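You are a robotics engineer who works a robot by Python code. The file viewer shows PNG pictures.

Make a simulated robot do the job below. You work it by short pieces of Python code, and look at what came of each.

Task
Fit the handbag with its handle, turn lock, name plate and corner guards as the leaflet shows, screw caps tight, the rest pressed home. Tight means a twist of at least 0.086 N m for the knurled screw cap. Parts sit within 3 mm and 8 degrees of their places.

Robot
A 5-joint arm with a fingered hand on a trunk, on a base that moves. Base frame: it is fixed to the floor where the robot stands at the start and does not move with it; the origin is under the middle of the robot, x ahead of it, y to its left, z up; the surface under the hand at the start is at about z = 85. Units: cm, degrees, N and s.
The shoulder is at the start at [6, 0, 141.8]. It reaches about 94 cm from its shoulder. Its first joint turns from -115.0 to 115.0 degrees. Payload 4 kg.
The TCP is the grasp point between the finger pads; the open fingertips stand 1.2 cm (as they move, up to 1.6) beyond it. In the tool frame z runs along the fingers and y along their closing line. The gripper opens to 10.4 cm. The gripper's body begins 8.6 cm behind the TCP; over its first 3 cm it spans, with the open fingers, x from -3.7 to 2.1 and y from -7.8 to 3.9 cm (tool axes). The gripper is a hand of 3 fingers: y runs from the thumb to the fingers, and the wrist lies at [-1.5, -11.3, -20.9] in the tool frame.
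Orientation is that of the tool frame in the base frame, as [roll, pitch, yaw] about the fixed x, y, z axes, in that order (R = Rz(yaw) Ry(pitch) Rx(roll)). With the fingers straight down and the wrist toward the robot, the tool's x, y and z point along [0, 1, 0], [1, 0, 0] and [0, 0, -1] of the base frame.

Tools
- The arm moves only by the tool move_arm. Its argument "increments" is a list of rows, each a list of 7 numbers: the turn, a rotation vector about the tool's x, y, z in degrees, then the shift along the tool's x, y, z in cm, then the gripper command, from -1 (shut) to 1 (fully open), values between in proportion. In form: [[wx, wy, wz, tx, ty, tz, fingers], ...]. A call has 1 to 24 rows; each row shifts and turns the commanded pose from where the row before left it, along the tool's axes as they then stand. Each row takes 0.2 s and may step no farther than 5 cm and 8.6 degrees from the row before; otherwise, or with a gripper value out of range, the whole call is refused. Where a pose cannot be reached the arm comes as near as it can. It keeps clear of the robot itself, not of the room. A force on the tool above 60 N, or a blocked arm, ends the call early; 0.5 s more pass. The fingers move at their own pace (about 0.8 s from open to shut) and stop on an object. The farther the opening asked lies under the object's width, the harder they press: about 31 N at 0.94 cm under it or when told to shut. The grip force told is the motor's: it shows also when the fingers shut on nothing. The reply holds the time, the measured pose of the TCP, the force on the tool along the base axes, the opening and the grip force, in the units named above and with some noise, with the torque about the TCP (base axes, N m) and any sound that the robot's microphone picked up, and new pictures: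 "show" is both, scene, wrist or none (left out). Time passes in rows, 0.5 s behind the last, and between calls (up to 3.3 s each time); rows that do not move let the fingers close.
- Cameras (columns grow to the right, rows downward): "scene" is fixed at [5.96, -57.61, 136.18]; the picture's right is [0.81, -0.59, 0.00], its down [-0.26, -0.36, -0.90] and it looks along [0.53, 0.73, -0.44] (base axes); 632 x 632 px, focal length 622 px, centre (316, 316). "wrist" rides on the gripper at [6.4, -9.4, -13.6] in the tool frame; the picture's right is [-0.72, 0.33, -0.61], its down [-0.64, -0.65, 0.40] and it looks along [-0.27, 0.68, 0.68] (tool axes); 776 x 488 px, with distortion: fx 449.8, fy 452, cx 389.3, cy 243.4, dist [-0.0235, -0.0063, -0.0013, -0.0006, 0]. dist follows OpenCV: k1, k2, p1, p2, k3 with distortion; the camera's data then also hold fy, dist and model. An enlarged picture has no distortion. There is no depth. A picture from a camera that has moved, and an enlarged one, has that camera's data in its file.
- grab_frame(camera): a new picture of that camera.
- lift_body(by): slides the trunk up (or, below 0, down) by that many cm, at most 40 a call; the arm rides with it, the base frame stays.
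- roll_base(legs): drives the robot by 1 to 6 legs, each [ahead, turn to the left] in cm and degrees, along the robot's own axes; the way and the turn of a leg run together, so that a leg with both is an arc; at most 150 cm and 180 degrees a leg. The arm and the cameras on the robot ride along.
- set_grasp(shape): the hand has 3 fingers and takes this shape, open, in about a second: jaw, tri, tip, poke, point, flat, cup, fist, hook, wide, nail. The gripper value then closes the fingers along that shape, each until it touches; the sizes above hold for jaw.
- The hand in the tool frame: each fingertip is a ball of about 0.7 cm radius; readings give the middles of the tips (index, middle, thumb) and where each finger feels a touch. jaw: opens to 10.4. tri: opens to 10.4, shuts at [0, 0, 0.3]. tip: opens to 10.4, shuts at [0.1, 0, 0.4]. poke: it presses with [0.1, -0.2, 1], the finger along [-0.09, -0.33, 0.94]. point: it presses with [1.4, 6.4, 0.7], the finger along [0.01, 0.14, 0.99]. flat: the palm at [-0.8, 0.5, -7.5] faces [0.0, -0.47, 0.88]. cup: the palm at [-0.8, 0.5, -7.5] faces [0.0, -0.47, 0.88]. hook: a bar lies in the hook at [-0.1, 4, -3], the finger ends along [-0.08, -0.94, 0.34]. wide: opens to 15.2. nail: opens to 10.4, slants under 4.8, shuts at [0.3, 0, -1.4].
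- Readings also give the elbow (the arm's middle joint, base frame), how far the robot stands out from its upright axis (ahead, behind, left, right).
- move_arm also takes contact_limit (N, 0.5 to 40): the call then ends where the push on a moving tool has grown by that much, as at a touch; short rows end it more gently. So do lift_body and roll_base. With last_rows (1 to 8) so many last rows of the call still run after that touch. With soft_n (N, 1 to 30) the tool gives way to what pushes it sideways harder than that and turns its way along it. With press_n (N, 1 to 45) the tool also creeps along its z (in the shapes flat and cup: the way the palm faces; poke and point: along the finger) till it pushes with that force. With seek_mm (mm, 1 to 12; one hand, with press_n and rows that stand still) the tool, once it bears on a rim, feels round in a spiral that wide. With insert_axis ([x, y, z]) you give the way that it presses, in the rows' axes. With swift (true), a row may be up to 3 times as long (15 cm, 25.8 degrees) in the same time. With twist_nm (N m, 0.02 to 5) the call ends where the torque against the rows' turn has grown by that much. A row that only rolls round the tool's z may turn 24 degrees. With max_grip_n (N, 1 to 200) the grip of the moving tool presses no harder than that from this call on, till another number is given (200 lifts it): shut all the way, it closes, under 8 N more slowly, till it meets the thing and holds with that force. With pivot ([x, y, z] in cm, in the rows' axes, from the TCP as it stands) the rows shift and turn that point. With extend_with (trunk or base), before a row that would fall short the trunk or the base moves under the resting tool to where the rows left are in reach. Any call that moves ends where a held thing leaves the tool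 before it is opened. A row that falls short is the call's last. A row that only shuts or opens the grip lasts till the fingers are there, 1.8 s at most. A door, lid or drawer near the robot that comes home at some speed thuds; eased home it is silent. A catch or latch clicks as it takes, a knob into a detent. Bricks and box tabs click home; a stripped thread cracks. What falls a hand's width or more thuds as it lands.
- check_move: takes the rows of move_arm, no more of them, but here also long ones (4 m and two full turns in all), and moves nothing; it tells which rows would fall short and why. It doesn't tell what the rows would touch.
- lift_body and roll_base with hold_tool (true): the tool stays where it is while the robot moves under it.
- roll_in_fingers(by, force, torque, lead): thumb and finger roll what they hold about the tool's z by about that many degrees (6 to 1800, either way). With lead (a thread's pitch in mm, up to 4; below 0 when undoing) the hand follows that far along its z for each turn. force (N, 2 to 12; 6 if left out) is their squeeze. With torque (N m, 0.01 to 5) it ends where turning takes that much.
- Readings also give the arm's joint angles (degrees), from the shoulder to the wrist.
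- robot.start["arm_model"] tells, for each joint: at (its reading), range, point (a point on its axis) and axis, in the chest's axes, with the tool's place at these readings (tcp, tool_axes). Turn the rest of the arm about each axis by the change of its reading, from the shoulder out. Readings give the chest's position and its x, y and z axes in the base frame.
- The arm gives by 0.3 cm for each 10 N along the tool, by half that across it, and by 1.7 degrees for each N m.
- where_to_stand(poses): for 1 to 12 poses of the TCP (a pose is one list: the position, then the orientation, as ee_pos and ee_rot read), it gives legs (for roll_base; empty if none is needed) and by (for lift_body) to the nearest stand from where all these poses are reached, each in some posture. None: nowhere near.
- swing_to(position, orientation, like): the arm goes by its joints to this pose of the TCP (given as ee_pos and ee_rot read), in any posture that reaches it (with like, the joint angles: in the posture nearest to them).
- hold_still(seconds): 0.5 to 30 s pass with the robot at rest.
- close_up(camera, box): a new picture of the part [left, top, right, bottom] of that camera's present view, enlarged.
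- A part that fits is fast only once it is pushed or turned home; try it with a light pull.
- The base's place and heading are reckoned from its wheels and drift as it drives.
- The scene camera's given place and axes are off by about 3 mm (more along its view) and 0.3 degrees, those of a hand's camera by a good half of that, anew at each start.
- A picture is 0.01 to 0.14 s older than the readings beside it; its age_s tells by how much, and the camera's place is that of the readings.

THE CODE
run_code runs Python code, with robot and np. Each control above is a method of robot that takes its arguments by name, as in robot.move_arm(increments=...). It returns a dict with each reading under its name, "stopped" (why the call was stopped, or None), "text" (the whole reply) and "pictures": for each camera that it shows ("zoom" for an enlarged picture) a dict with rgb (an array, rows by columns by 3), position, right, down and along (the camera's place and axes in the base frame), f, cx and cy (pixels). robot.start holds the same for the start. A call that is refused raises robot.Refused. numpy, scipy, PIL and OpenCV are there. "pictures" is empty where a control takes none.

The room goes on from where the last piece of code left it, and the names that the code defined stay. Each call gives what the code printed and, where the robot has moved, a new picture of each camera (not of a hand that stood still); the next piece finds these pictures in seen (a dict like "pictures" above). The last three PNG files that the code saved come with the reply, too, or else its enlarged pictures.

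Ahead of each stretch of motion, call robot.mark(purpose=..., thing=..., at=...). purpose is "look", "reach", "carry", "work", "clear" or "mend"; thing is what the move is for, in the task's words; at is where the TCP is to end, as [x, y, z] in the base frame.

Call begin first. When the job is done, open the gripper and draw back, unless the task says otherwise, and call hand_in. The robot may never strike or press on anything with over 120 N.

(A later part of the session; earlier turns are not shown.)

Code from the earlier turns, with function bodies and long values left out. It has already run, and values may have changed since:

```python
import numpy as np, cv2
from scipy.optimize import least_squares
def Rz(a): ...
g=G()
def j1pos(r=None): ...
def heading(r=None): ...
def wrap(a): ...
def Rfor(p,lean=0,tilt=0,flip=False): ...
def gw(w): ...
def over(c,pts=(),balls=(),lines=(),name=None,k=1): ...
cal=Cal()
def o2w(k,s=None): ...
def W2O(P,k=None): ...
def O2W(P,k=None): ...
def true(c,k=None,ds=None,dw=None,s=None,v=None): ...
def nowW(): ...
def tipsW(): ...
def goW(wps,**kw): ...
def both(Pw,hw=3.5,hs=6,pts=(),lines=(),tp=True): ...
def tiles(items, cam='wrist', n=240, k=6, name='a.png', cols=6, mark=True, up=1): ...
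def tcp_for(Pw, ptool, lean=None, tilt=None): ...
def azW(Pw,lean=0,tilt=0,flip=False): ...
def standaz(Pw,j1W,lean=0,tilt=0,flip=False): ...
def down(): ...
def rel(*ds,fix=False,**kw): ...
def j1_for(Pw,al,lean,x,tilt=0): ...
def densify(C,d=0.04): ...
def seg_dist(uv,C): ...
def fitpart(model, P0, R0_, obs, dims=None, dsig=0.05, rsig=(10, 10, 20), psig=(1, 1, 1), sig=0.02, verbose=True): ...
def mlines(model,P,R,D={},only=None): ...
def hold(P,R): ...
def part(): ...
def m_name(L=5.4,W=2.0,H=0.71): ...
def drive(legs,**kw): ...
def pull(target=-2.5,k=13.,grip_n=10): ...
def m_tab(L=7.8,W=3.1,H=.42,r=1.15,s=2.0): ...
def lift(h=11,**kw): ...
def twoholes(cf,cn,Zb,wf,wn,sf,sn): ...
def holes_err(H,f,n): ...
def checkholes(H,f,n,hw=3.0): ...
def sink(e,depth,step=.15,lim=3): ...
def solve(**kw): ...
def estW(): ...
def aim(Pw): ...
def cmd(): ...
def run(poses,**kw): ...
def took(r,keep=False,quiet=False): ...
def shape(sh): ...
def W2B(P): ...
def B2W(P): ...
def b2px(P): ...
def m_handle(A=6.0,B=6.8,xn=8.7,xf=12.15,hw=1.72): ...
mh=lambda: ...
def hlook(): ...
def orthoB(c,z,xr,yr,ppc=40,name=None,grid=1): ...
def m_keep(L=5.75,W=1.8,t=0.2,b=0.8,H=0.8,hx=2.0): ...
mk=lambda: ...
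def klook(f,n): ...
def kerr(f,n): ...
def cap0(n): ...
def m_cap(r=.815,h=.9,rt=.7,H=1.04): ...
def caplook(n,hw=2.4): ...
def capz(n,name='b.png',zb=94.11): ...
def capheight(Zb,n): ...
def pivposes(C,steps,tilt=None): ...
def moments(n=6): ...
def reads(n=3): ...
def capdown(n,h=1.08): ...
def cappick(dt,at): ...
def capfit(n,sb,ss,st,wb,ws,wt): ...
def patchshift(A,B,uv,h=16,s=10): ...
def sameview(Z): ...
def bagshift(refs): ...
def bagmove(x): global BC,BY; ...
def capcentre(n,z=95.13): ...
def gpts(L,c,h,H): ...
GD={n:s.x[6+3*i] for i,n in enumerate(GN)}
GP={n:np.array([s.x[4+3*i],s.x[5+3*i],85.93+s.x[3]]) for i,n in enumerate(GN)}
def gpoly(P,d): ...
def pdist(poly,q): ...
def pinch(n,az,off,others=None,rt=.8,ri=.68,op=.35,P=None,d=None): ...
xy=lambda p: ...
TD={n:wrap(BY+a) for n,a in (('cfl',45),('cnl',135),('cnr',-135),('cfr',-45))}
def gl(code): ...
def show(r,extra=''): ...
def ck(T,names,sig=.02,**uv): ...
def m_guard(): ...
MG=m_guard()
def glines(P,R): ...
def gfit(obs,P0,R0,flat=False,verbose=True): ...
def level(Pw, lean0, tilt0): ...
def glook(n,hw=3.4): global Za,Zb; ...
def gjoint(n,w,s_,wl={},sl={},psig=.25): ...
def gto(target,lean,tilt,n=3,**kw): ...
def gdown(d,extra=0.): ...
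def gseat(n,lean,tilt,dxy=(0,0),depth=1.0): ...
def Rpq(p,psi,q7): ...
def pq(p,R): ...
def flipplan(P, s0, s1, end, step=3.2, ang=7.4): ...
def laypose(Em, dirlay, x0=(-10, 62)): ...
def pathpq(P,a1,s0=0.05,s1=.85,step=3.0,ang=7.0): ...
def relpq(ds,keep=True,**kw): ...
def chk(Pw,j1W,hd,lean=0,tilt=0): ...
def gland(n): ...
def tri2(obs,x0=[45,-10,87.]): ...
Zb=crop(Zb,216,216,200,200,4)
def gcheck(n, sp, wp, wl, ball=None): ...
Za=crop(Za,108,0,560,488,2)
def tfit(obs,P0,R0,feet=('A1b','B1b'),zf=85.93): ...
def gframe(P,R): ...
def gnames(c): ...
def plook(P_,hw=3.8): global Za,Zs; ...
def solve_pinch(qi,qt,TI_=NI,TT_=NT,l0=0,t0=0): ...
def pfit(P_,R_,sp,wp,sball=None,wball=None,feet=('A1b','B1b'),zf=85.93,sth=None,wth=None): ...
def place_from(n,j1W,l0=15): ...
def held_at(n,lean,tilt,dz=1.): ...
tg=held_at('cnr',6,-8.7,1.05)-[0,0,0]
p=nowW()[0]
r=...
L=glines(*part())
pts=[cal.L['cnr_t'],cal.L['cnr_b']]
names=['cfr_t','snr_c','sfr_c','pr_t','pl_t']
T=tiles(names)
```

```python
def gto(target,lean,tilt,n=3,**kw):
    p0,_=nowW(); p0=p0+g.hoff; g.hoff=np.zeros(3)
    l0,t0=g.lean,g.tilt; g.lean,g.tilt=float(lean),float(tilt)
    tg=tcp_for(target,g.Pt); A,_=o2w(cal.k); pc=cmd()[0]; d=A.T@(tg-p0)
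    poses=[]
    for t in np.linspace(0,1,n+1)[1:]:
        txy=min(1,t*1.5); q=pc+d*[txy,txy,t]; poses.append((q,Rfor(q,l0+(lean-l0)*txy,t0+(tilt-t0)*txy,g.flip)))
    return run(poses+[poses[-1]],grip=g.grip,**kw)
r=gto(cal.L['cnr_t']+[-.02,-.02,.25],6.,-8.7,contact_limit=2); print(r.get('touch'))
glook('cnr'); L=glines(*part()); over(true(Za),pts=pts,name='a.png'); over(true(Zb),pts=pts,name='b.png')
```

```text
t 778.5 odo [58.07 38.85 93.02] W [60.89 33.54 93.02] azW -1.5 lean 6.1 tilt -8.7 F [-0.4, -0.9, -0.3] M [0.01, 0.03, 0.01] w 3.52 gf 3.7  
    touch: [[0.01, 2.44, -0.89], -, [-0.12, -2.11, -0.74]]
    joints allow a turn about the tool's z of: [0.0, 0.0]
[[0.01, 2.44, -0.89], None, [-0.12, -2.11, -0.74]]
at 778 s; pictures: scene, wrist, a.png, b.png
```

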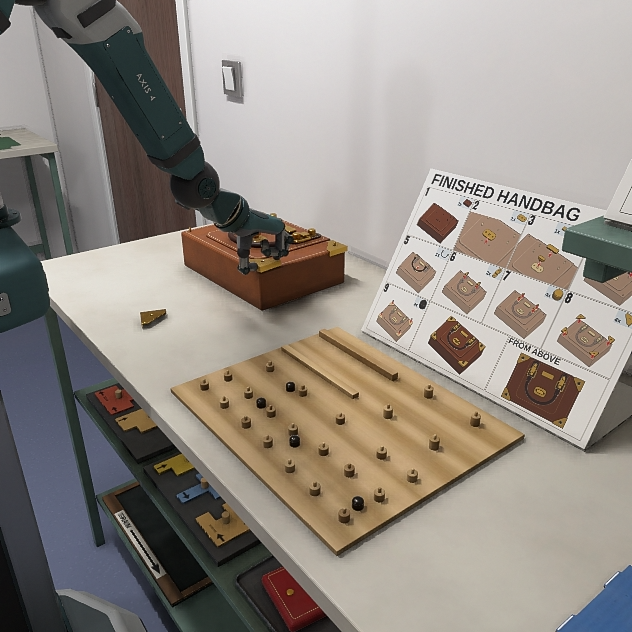

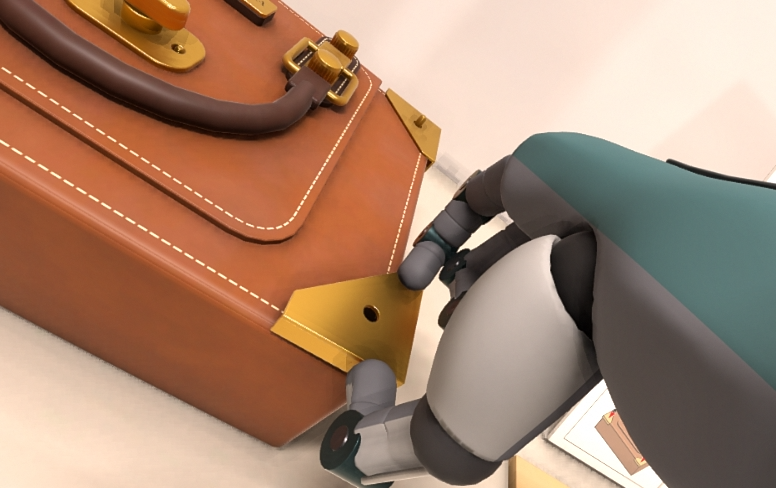

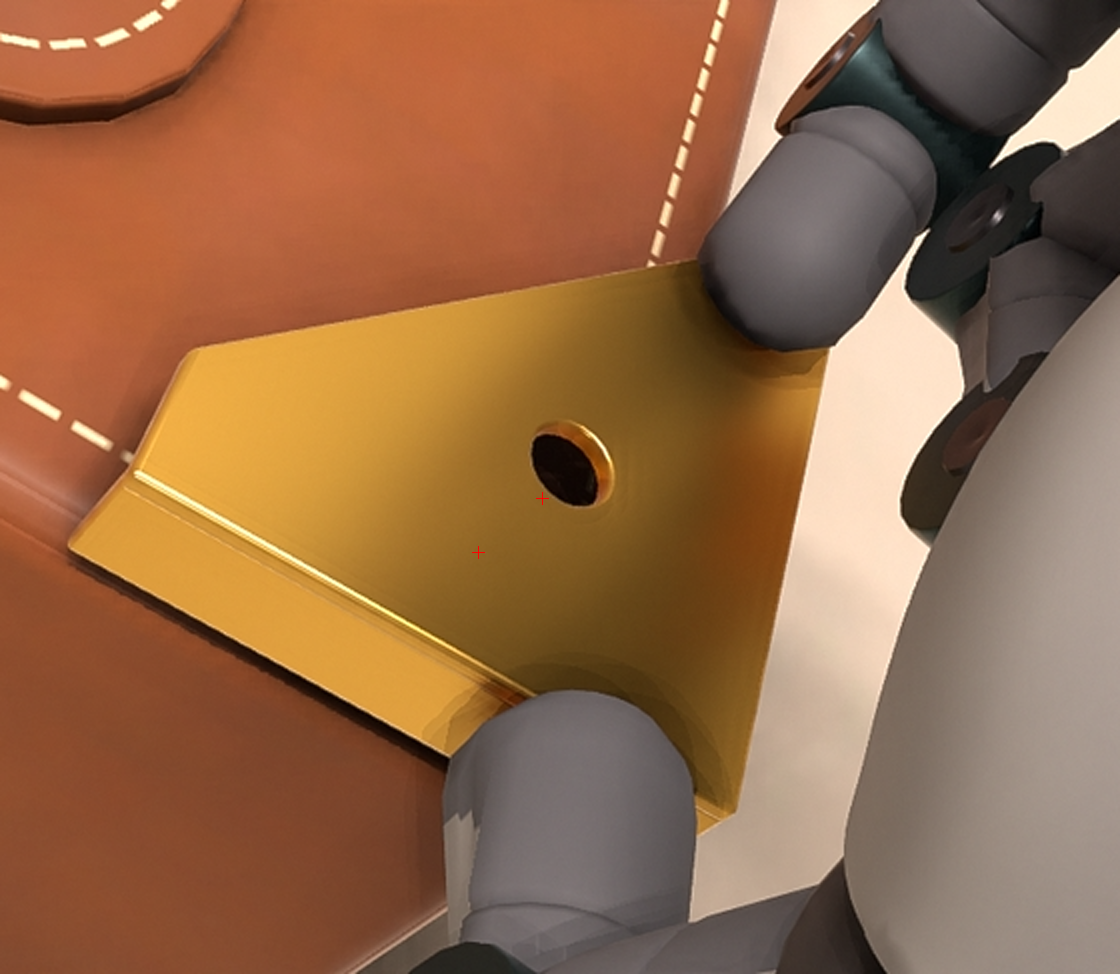

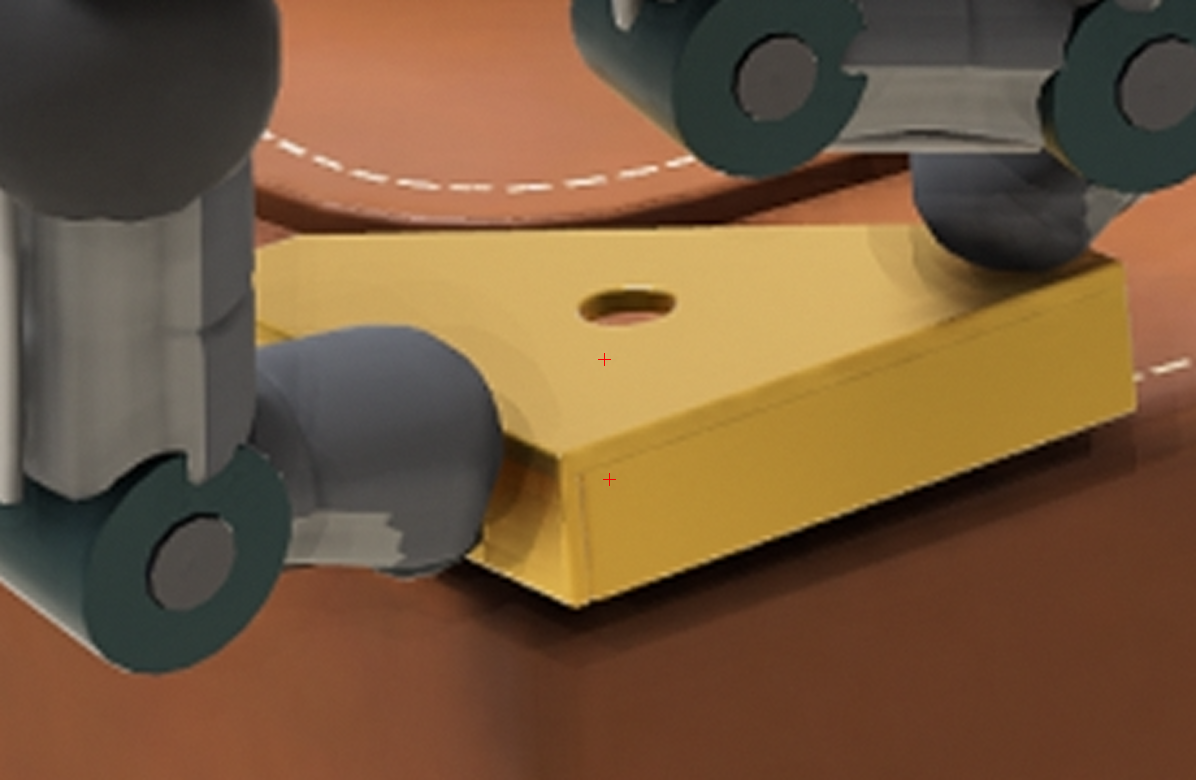

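```python
print(g.st['fingertips'])
P_,R_,e=gjoint('cnr',dict(B1=(131,472),B2=(196,349),B1b=(66,549),O=(574,463),C=(738,812),eA=[(828,360),(790,560),(745,780)],hyp=[(400,314),(690,261)]),dict(C=(563,458),Cb=(577,609),A1=(1123,262),A1b=(1137,409),O=(628,305),B2=(297,236)),psig=.1)
Cg,Eg=gframe(P_,R_); p,Rt=nowW(); p=p+g.hoff
for nm,t in (('idx',g.st['fingertips'][0]),('th',g.st['fingertips'][2]),('idx touch',g.st['touch'][0]),('th touch',g.st['touch'][2])): print(nm,(Eg.T@(p+Rt@t-Cg)).round(2),(p+Rt@t).round(2))
print({k:(P_+R_@MG[k]).round(2).tolist() for k in ('C','Cb','A1','A1b','B1','B1b')})
Ps_=cal.L['cnr_b']+[0,0,.16]; print('seated',{k:(Ps_+Rz(TD['cnr'])@MG[k]).round(2).tolist() for k in ('C','Cb','A1','A1b','B1','B1b')})
```

```text
[[0.23, 2.43, -1.57], [-0.97, -0.23, -5.79], [0.12, -2.62, -1.45]]
guard [60.289 34.423 94.405] rpy [   3.     0.7 -131.4] want yaw -131.7 rms 0.010 max 0.021 sd [0.05 0.08 0.05 0.28 0.24 0.19] hand off [ 0.06 -0.02  0.  ] in hand [ 1.07 -0.35 -1.37]
 to pin [-0.179  0.019 -0.342]
idx [4.51 0.75 0.38] [63.   33.5  94.93]
th [-0.48  1.11 -0.28] [58.02 33.53 94.04]
idx touch [ 4.58  0.61 -0.32] [63.11 33.35 94.25]
th touch [ 0.09  0.91 -0.96] [58.63 33.35 93.39]
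{'C': [58.56, 32.46, 94.37], 'Cb': [58.61, 32.44, 93.31], 'A1': [63.17, 32.75, 94.58], 'A1b': [63.22, 32.73, 93.52], 'B1': [58.27, 37.08, 94.24], 'B1b': [58.32, 37.05, 93.18]}
seated {'C': [58.37, 32.49, 93.36], 'Cb': [58.37, 32.49, 92.29], 'A1': [62.99, 32.76, 93.36], 'A1b': [62.99, 32.76, 92.29], 'B1': [58.1, 37.11, 93.36], 'B1b': [58.1, 37.11, 92.29]}
at 778 s; pictures: a.png, b.png
```

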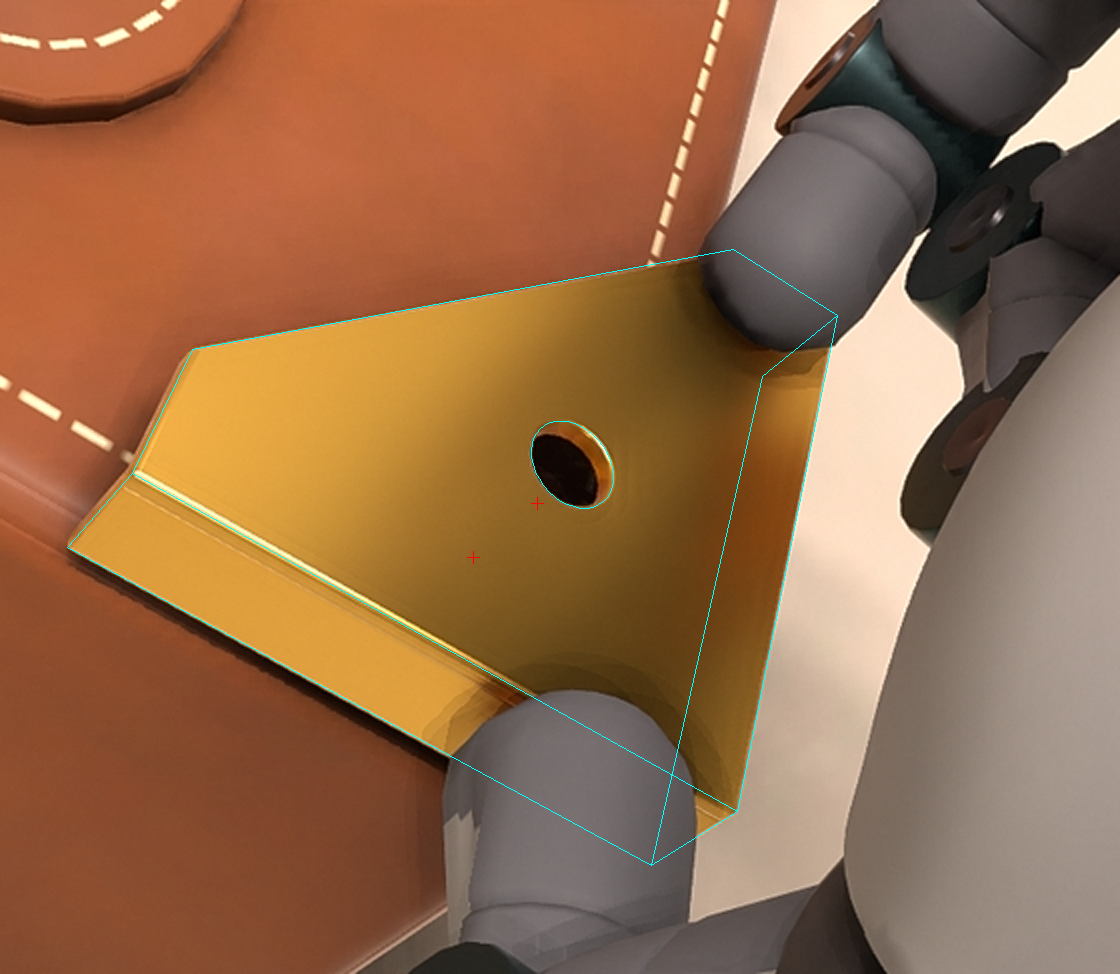

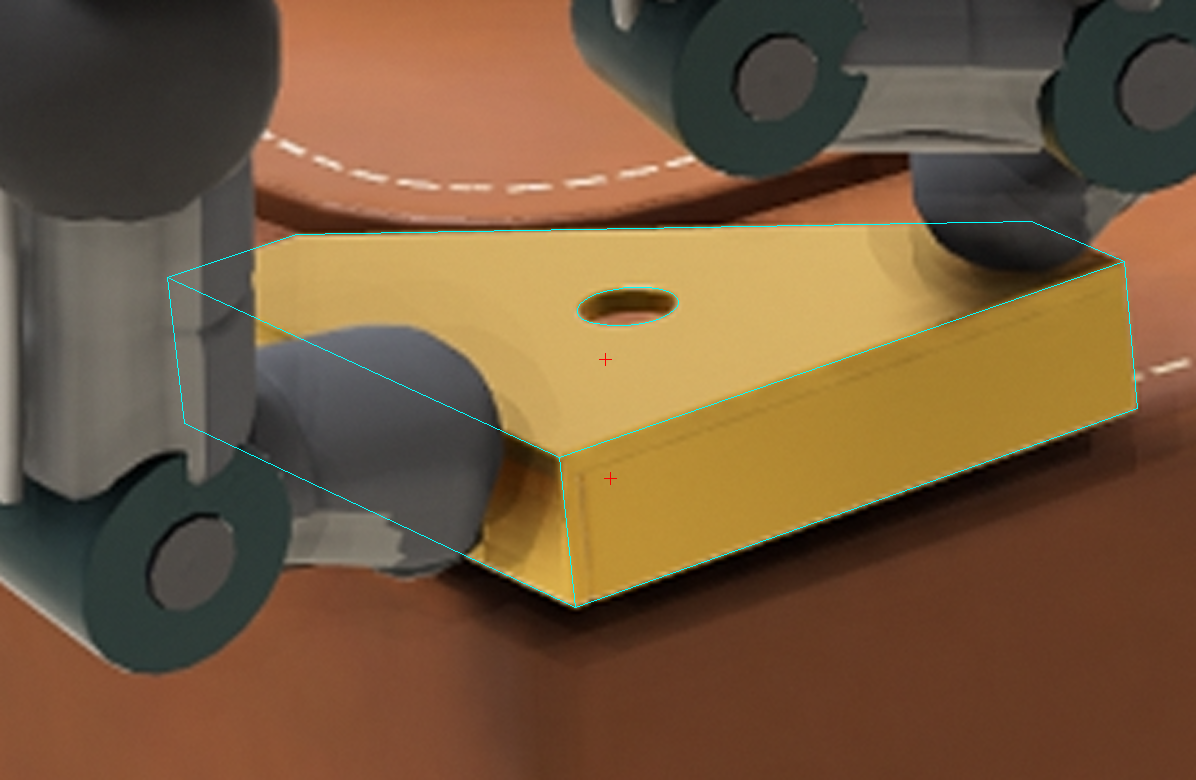

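```python
g.hoff=np.zeros(3)
r=rel([-.13,0.0,0],[-.07,0,-.04],[0,0,-.12],[0,0,-.14],[0,0,-.14],[0,0,-.14],[0,0,-.12],[0,0,-.08],grip=g.grip,contact_limit=2); print(r['fingertips'],r.get('touch'))
glook('cnr'); over(true(Za),pts=pts,name='a.png'); over(true(Zb),pts=pts,lines=glines(cal.L['cnr_b']+[0,0,.16],Rz(TD['cnr'])),name='b.png')
```

```text
t 780.2 odo [57.83 38.85 92.69] W [60.65 33.56 92.69] azW -1.4 lean 6.0 tilt -8.8 F [-0.8, 0.6, -0.5] M [0.01, -0.03, -0.02] w 3.52 gf 1.0 STOP: stopped in row 6: the force on the tool changed by as much as was asked; the commanded pose now lies on the row's line, as far along as the tool got 
    touch: [[0.14, 2.49, -0.7], -, [-0.16, -2.1, -0.8]]
    joints allow a turn about the tool's z of: [0.0, 0.0]
    stopped in row 6: the force on the tool changed by as much as was asked; the commanded pose now lies on the row's line, as far along as the tool got
[[0.29, 2.39, -1.44], [-0.91, -0.4, -4.91], [0.13, -2.75, -1.55]] [[0.14, 2.49, -0.7], None, [-0.16, -2.1, -0.8]]
at 780 s; pictures: scene, wrist, a.png, b.png
```

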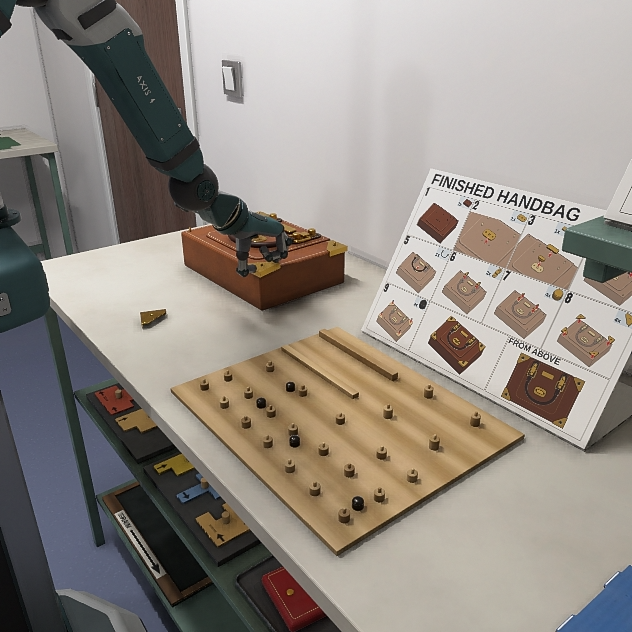

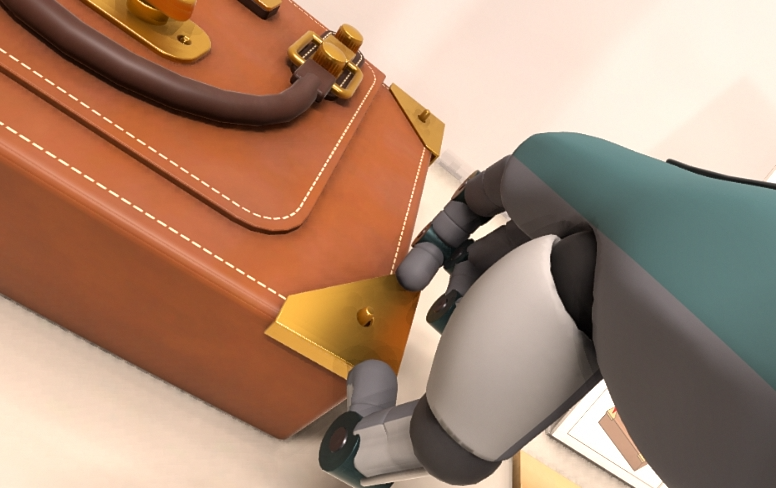

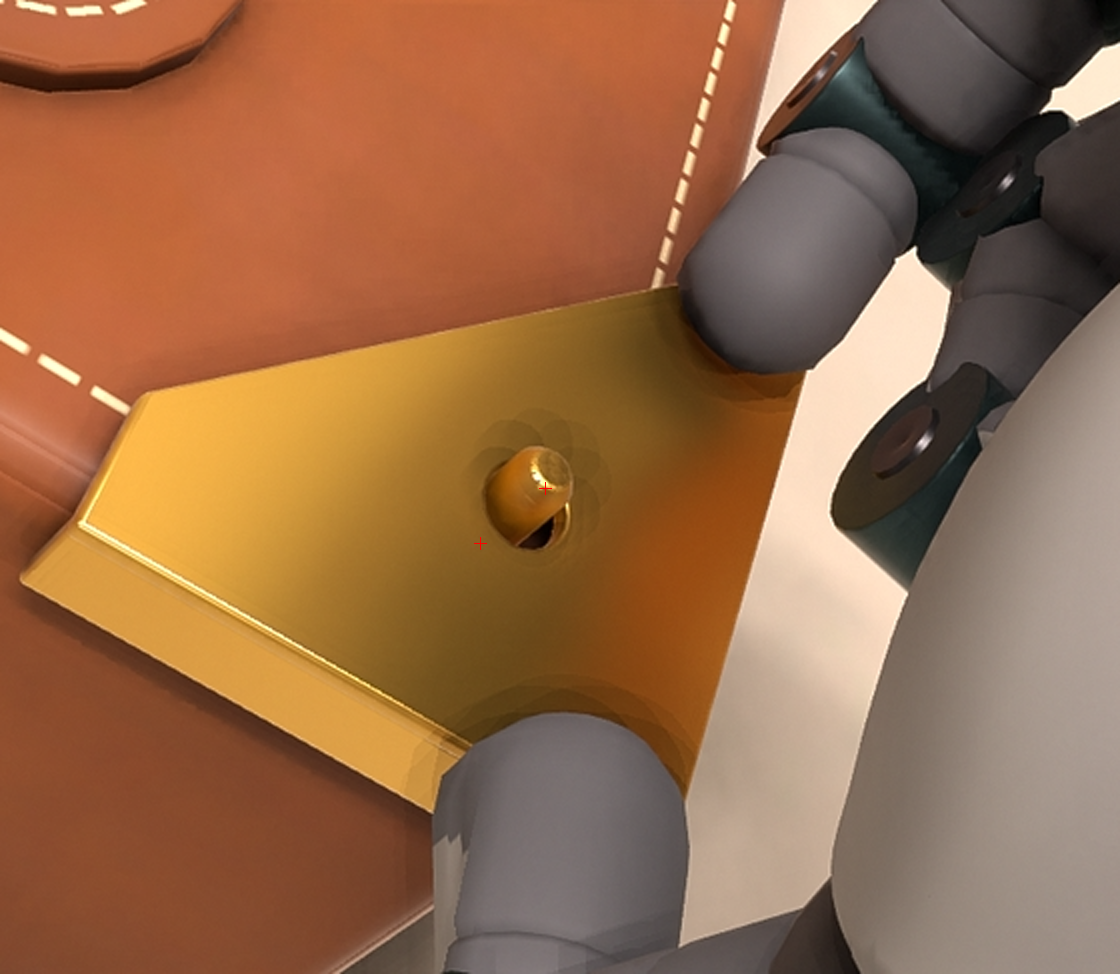

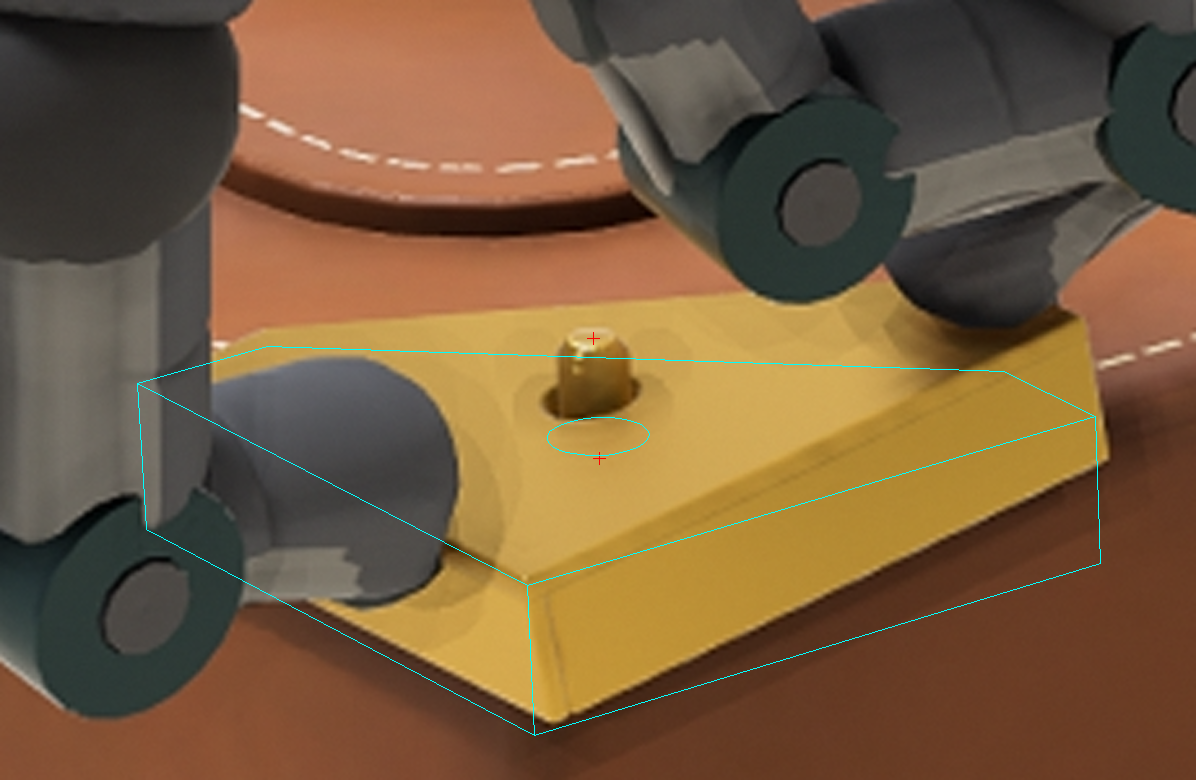

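```python
robot.mark(purpose='clear',thing='corner guard',at=[float(v) for v in W2O(nowW()[0]+[0,0,3])])
r=rel([.12,0,0],[.12,0,0],[0,0,0],grip=gw(5.05)); print(r['fingertips'],r.get('touch'))
glook('cnr'); over(true(Za),pts=pts,name='a.png'); over(true(Zb),pts=pts,lines=glines(cal.L['cnr_b']+[0,0,.16],Rz(TD['cnr'])),name='b.png')
```

```text
t 781.0 odo [58.15 39.06 92.81] W [60.99 33.74 92.81] azW -1.5 lean 6.1 tilt -8.9 F [-0.4, 0.6, -0.7] M [-0.03, 0.0, -0.01] w 5.14 gf 0.0  
    joints allow a turn about the tool's z of: [0.0, 0.0]
[[0.14, 3.25, -1.22], [-0.81, -0.33, -4.71], [-0.02, -3.31, -1.19]] None
at 781 s; pictures: scene, wrist, a.png, b.png
```

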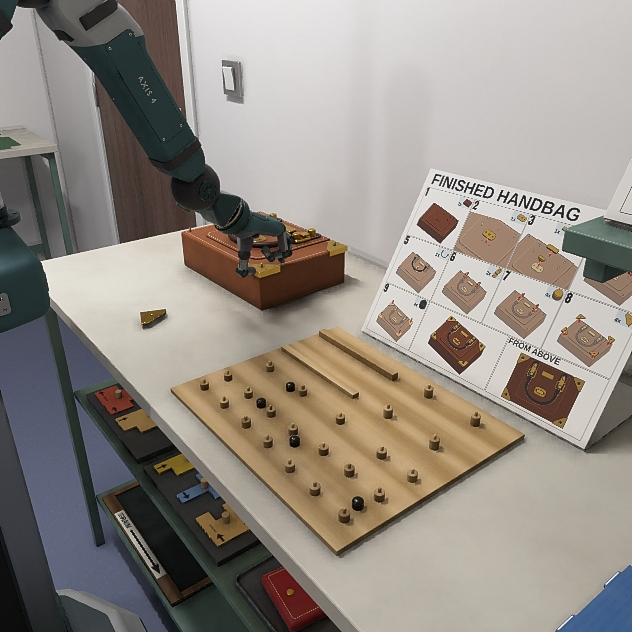

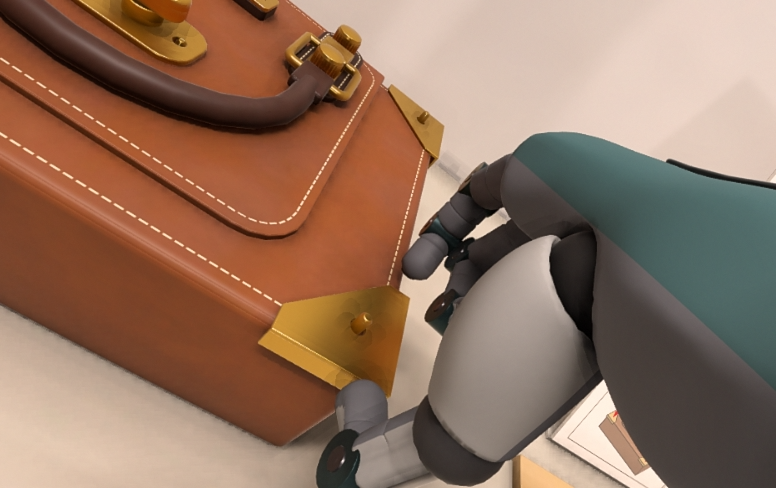

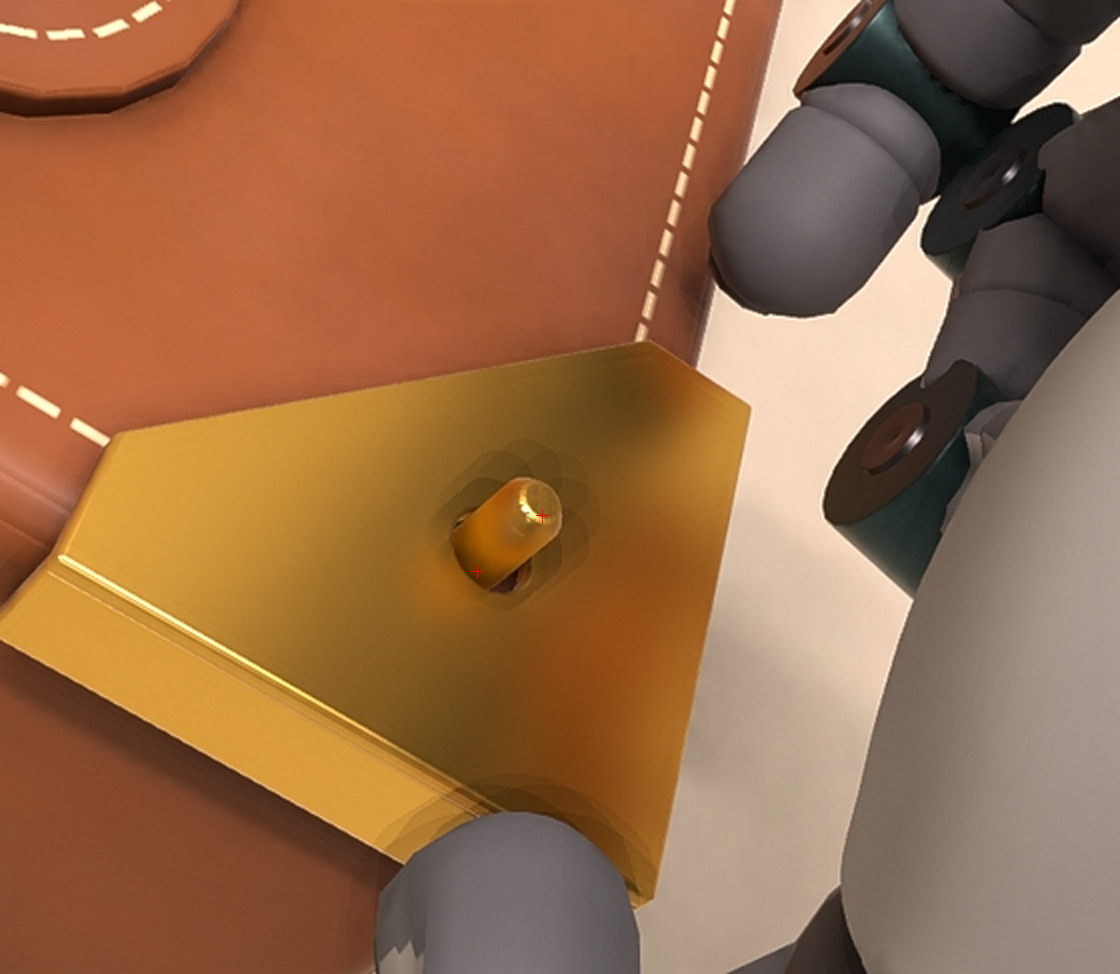

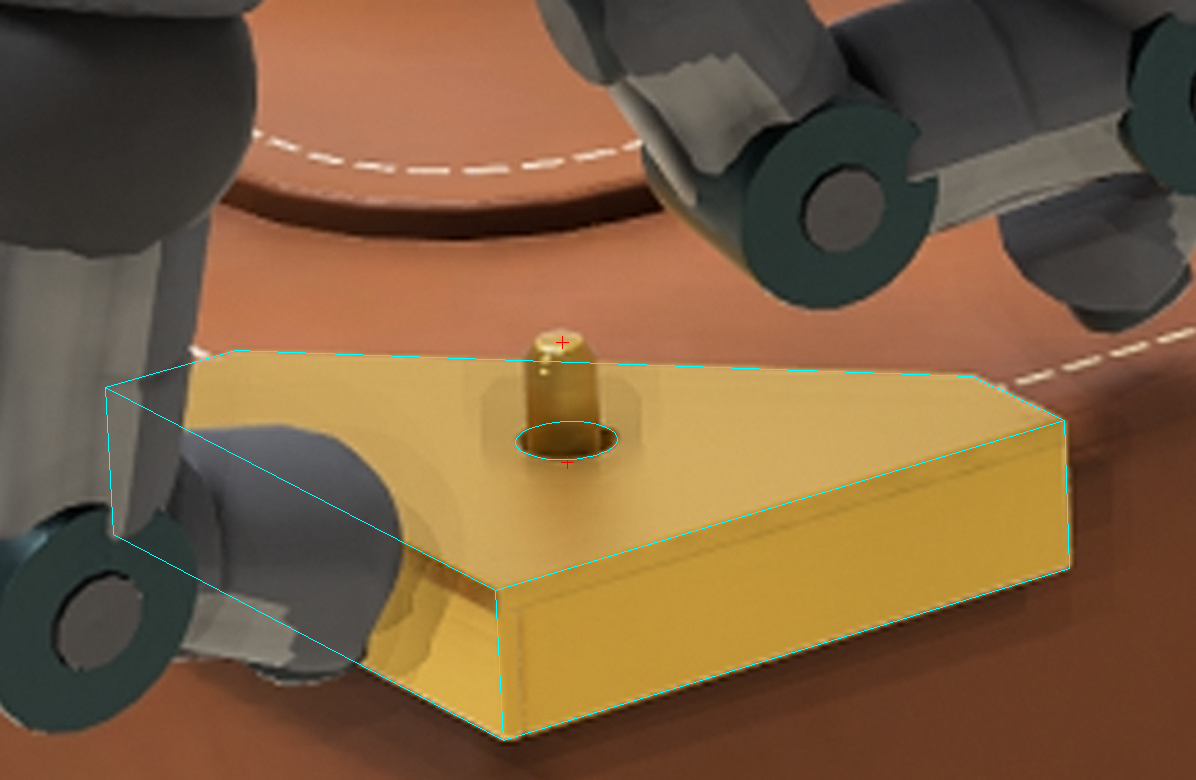

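```python
GN=['G1']
def gframe2(P,R,mir):
    C_,E_=gframe(P,R); return (C_,E_[:,[1,0,2]]) if mir else (C_,E_)
Cg,Eg=gframe2(GP['G1'],Rz(GD['G1']),True)
qi=Cg+Eg@[5.33,.55,.2]; qt=Cg+Eg@[-.9,1.1,-.27]; dq=qi-qt
azp=np.degrees(np.arctan2(dq[1],dq[0])); print('az',azp,'mid',(qi+qt)/2)
for j1y in (44,46,48,50,52):
    j1W=np.array([1.3,j1y,0]); m=(qi+qt)/2-[0,0,1.4]
    le=least_squares(lambda y:[wrap(standaz(m,j1W,y[0],-4.5)-azp)],[0]).x[0]
    print(j1y,'lean %.1f'%le,'yaw at place %.1f'%(standaz(cal.L['cnl_t']+[.7,.9,-1],j1W,le,-8.5)+131.8),TD['cnl'])
p=nowW()[0]; g.lean,g.tilt=3.5,-4.5
robot.mark(purpose='reach',thing='corner guard',at=[float(v) for v in W2O((qi+qt)/2-[0,0,1.4])])
r=goW([(p+[0,0,2.6],6,-8.7),(p+[-6,-3,3],5,-7),(np.array([40.2,20.8,90.5]),3.5,-4.5)],grip=gw(4.85),round_=2.)
r=drive([[-11,-4.],[-11,5.]]); print(r['fingertips'])
a,b=both(GP['G1'],hw=5,hs=6,lines=glines(GP['G1'],Rz(GD['G1'])))
```

```text
az -13.754864910616806 mid [41.497 42.806 86.135]
44 lean 7.5 yaw at place 138.8 138.3297263739014
46 lean 5.3 yaw at place 139.5 138.3297263739014
48 lean 3.2 yaw at place 140.2 138.3297263739014
50 lean 1.1 yaw at place 140.8 138.3297263739014
52 lean -0.9 yaw at place 141.3 138.3297263739014
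t 783.4 odo [38.79 24.28 90.46] W [40.35 20.81 90.46] azW -14.1 lean 3.4 tilt -4.7 F [0.2, -0.8, -0.2] M [0.02, 0.02, -0.01] w 4.82 gf 0.0  
    joints allow a turn about the tool's z of: [0.0, 0.0]
t 786.0 odo [37.84 47.05 90.54] W [41.52 43.59 90.54] azW -13.1 lean 3.3 tilt -4.8 F [0.2, 0.0, 0.9] M [0.0, 0.01, -0.02] w 4.82 gf 0.1  
   J1 W [  1.342  48.104 119.902] base W [ 1.333 54.104] heading W -89.92
[[0.05, 3.1, -1.45], [-0.81, -0.33, -4.71], [0.12, -3.18, -1.43]]
at 786 s; pictures: scene, wrist, a.png, b.png
```

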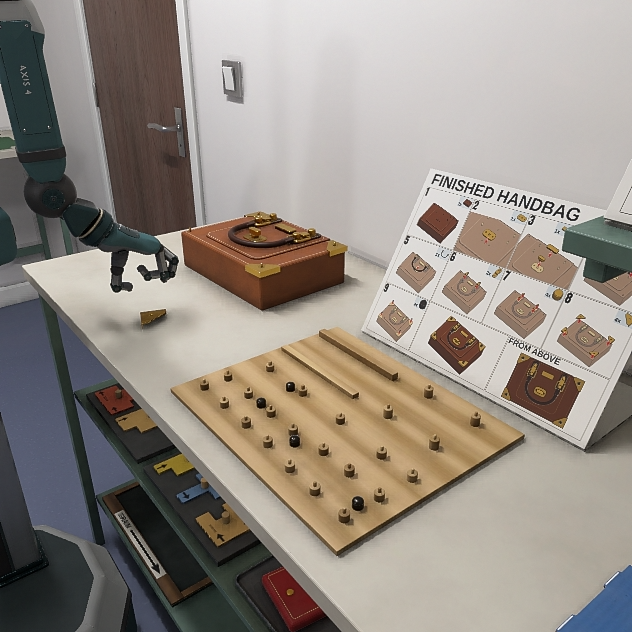

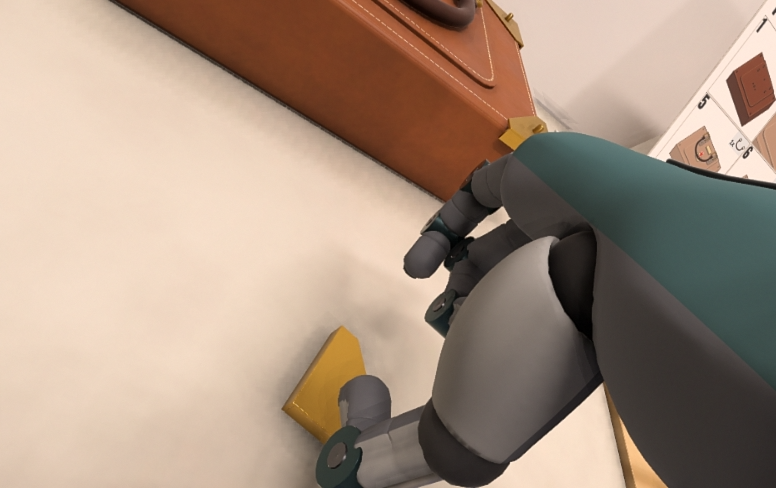

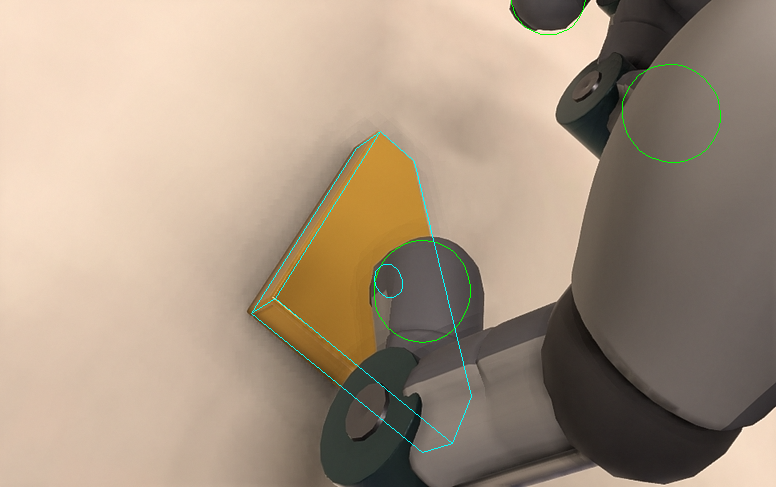

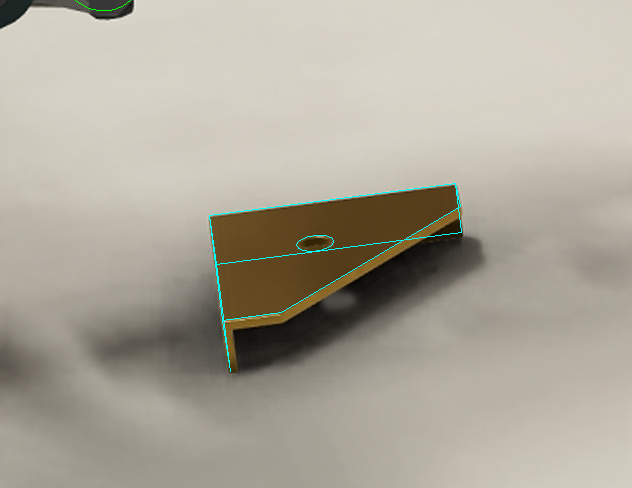

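```python
names=['cnr_t','cfr_t','G1C','G1Cb','G1B1','G1B2']
T=tiles(names)
```

```text
at 786 s; pictures: a.png
```

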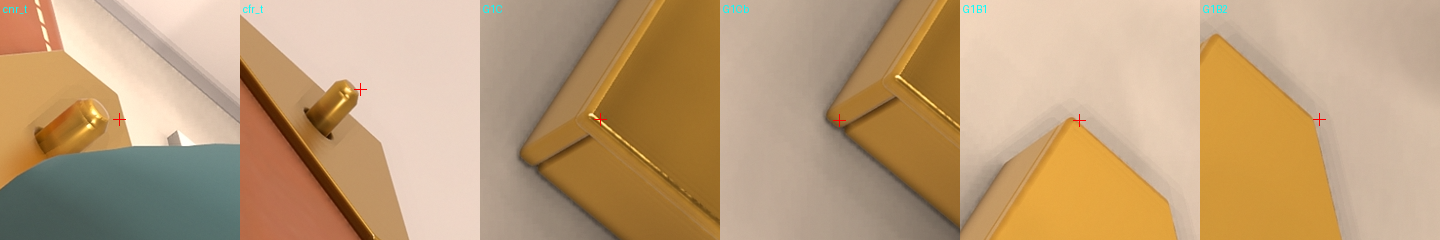

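```python
ck(T,names,cnr_t=(98,111),cfr_t=(349,86),G1C=(588,115),G1Cb=(825,118),G1B1=(1075,117),G1B2=(1314,122))
solve(only=cal.k); print(O2W(j1pos()),heading()+cal.stand[cal.k][2])
NI2=np.array([.11,3.13,-1.40]); NT2=np.array([.04,-3.17,-1.40])
x,pT,RT=solve_pinch(qi,qt,NI2,NT2); print(x,pT,'az',azW(pT,*x))
g.lean,g.tilt=map(float,x)
r=goW([(pT+[0,0,1.45],g.lean,g.tilt)],grip=g.grip); print(r['fingertips'])
plook(GP['G1']-[0.3,0,0],hw=4.2)
```

```text
rms cm 0.058 worst [(('cnr_t', 22, 'W'), [0.1, 0.04]), (('G1B2', 22, 'W'), [-0.04, -0.05]), (('G1B1', 22, 'W'), [-0.05, 0.0])]
stand 22 [ 4.487  0.36  -5.486] view [ 0.     0.001  0.055  0.03  -0.05  -0.001]
[  1.335  48.17  119.902] -90.11515354462078
[ 3.478 -4.259] [41.606 42.788 84.737] az -14.392052968342172
t 787.0 odo [38.04 46.35 86.2 ] W [41.63 42.81 86.2 ] azW -14.3 lean 3.6 tilt -4.3 F [0.0, 0.7, 0.3] M [-0.01, -0.01, 0.05] w 4.82 gf 0.1  
    joints allow a turn about the tool's z of: [0.0, 0.0]
[[0.05, 3.1, -1.45], [-0.81, -0.33, -4.71], [0.12, -3.18, -1.43]]
at 787 s; pictures: scene, wrist, b.png, a.png
```

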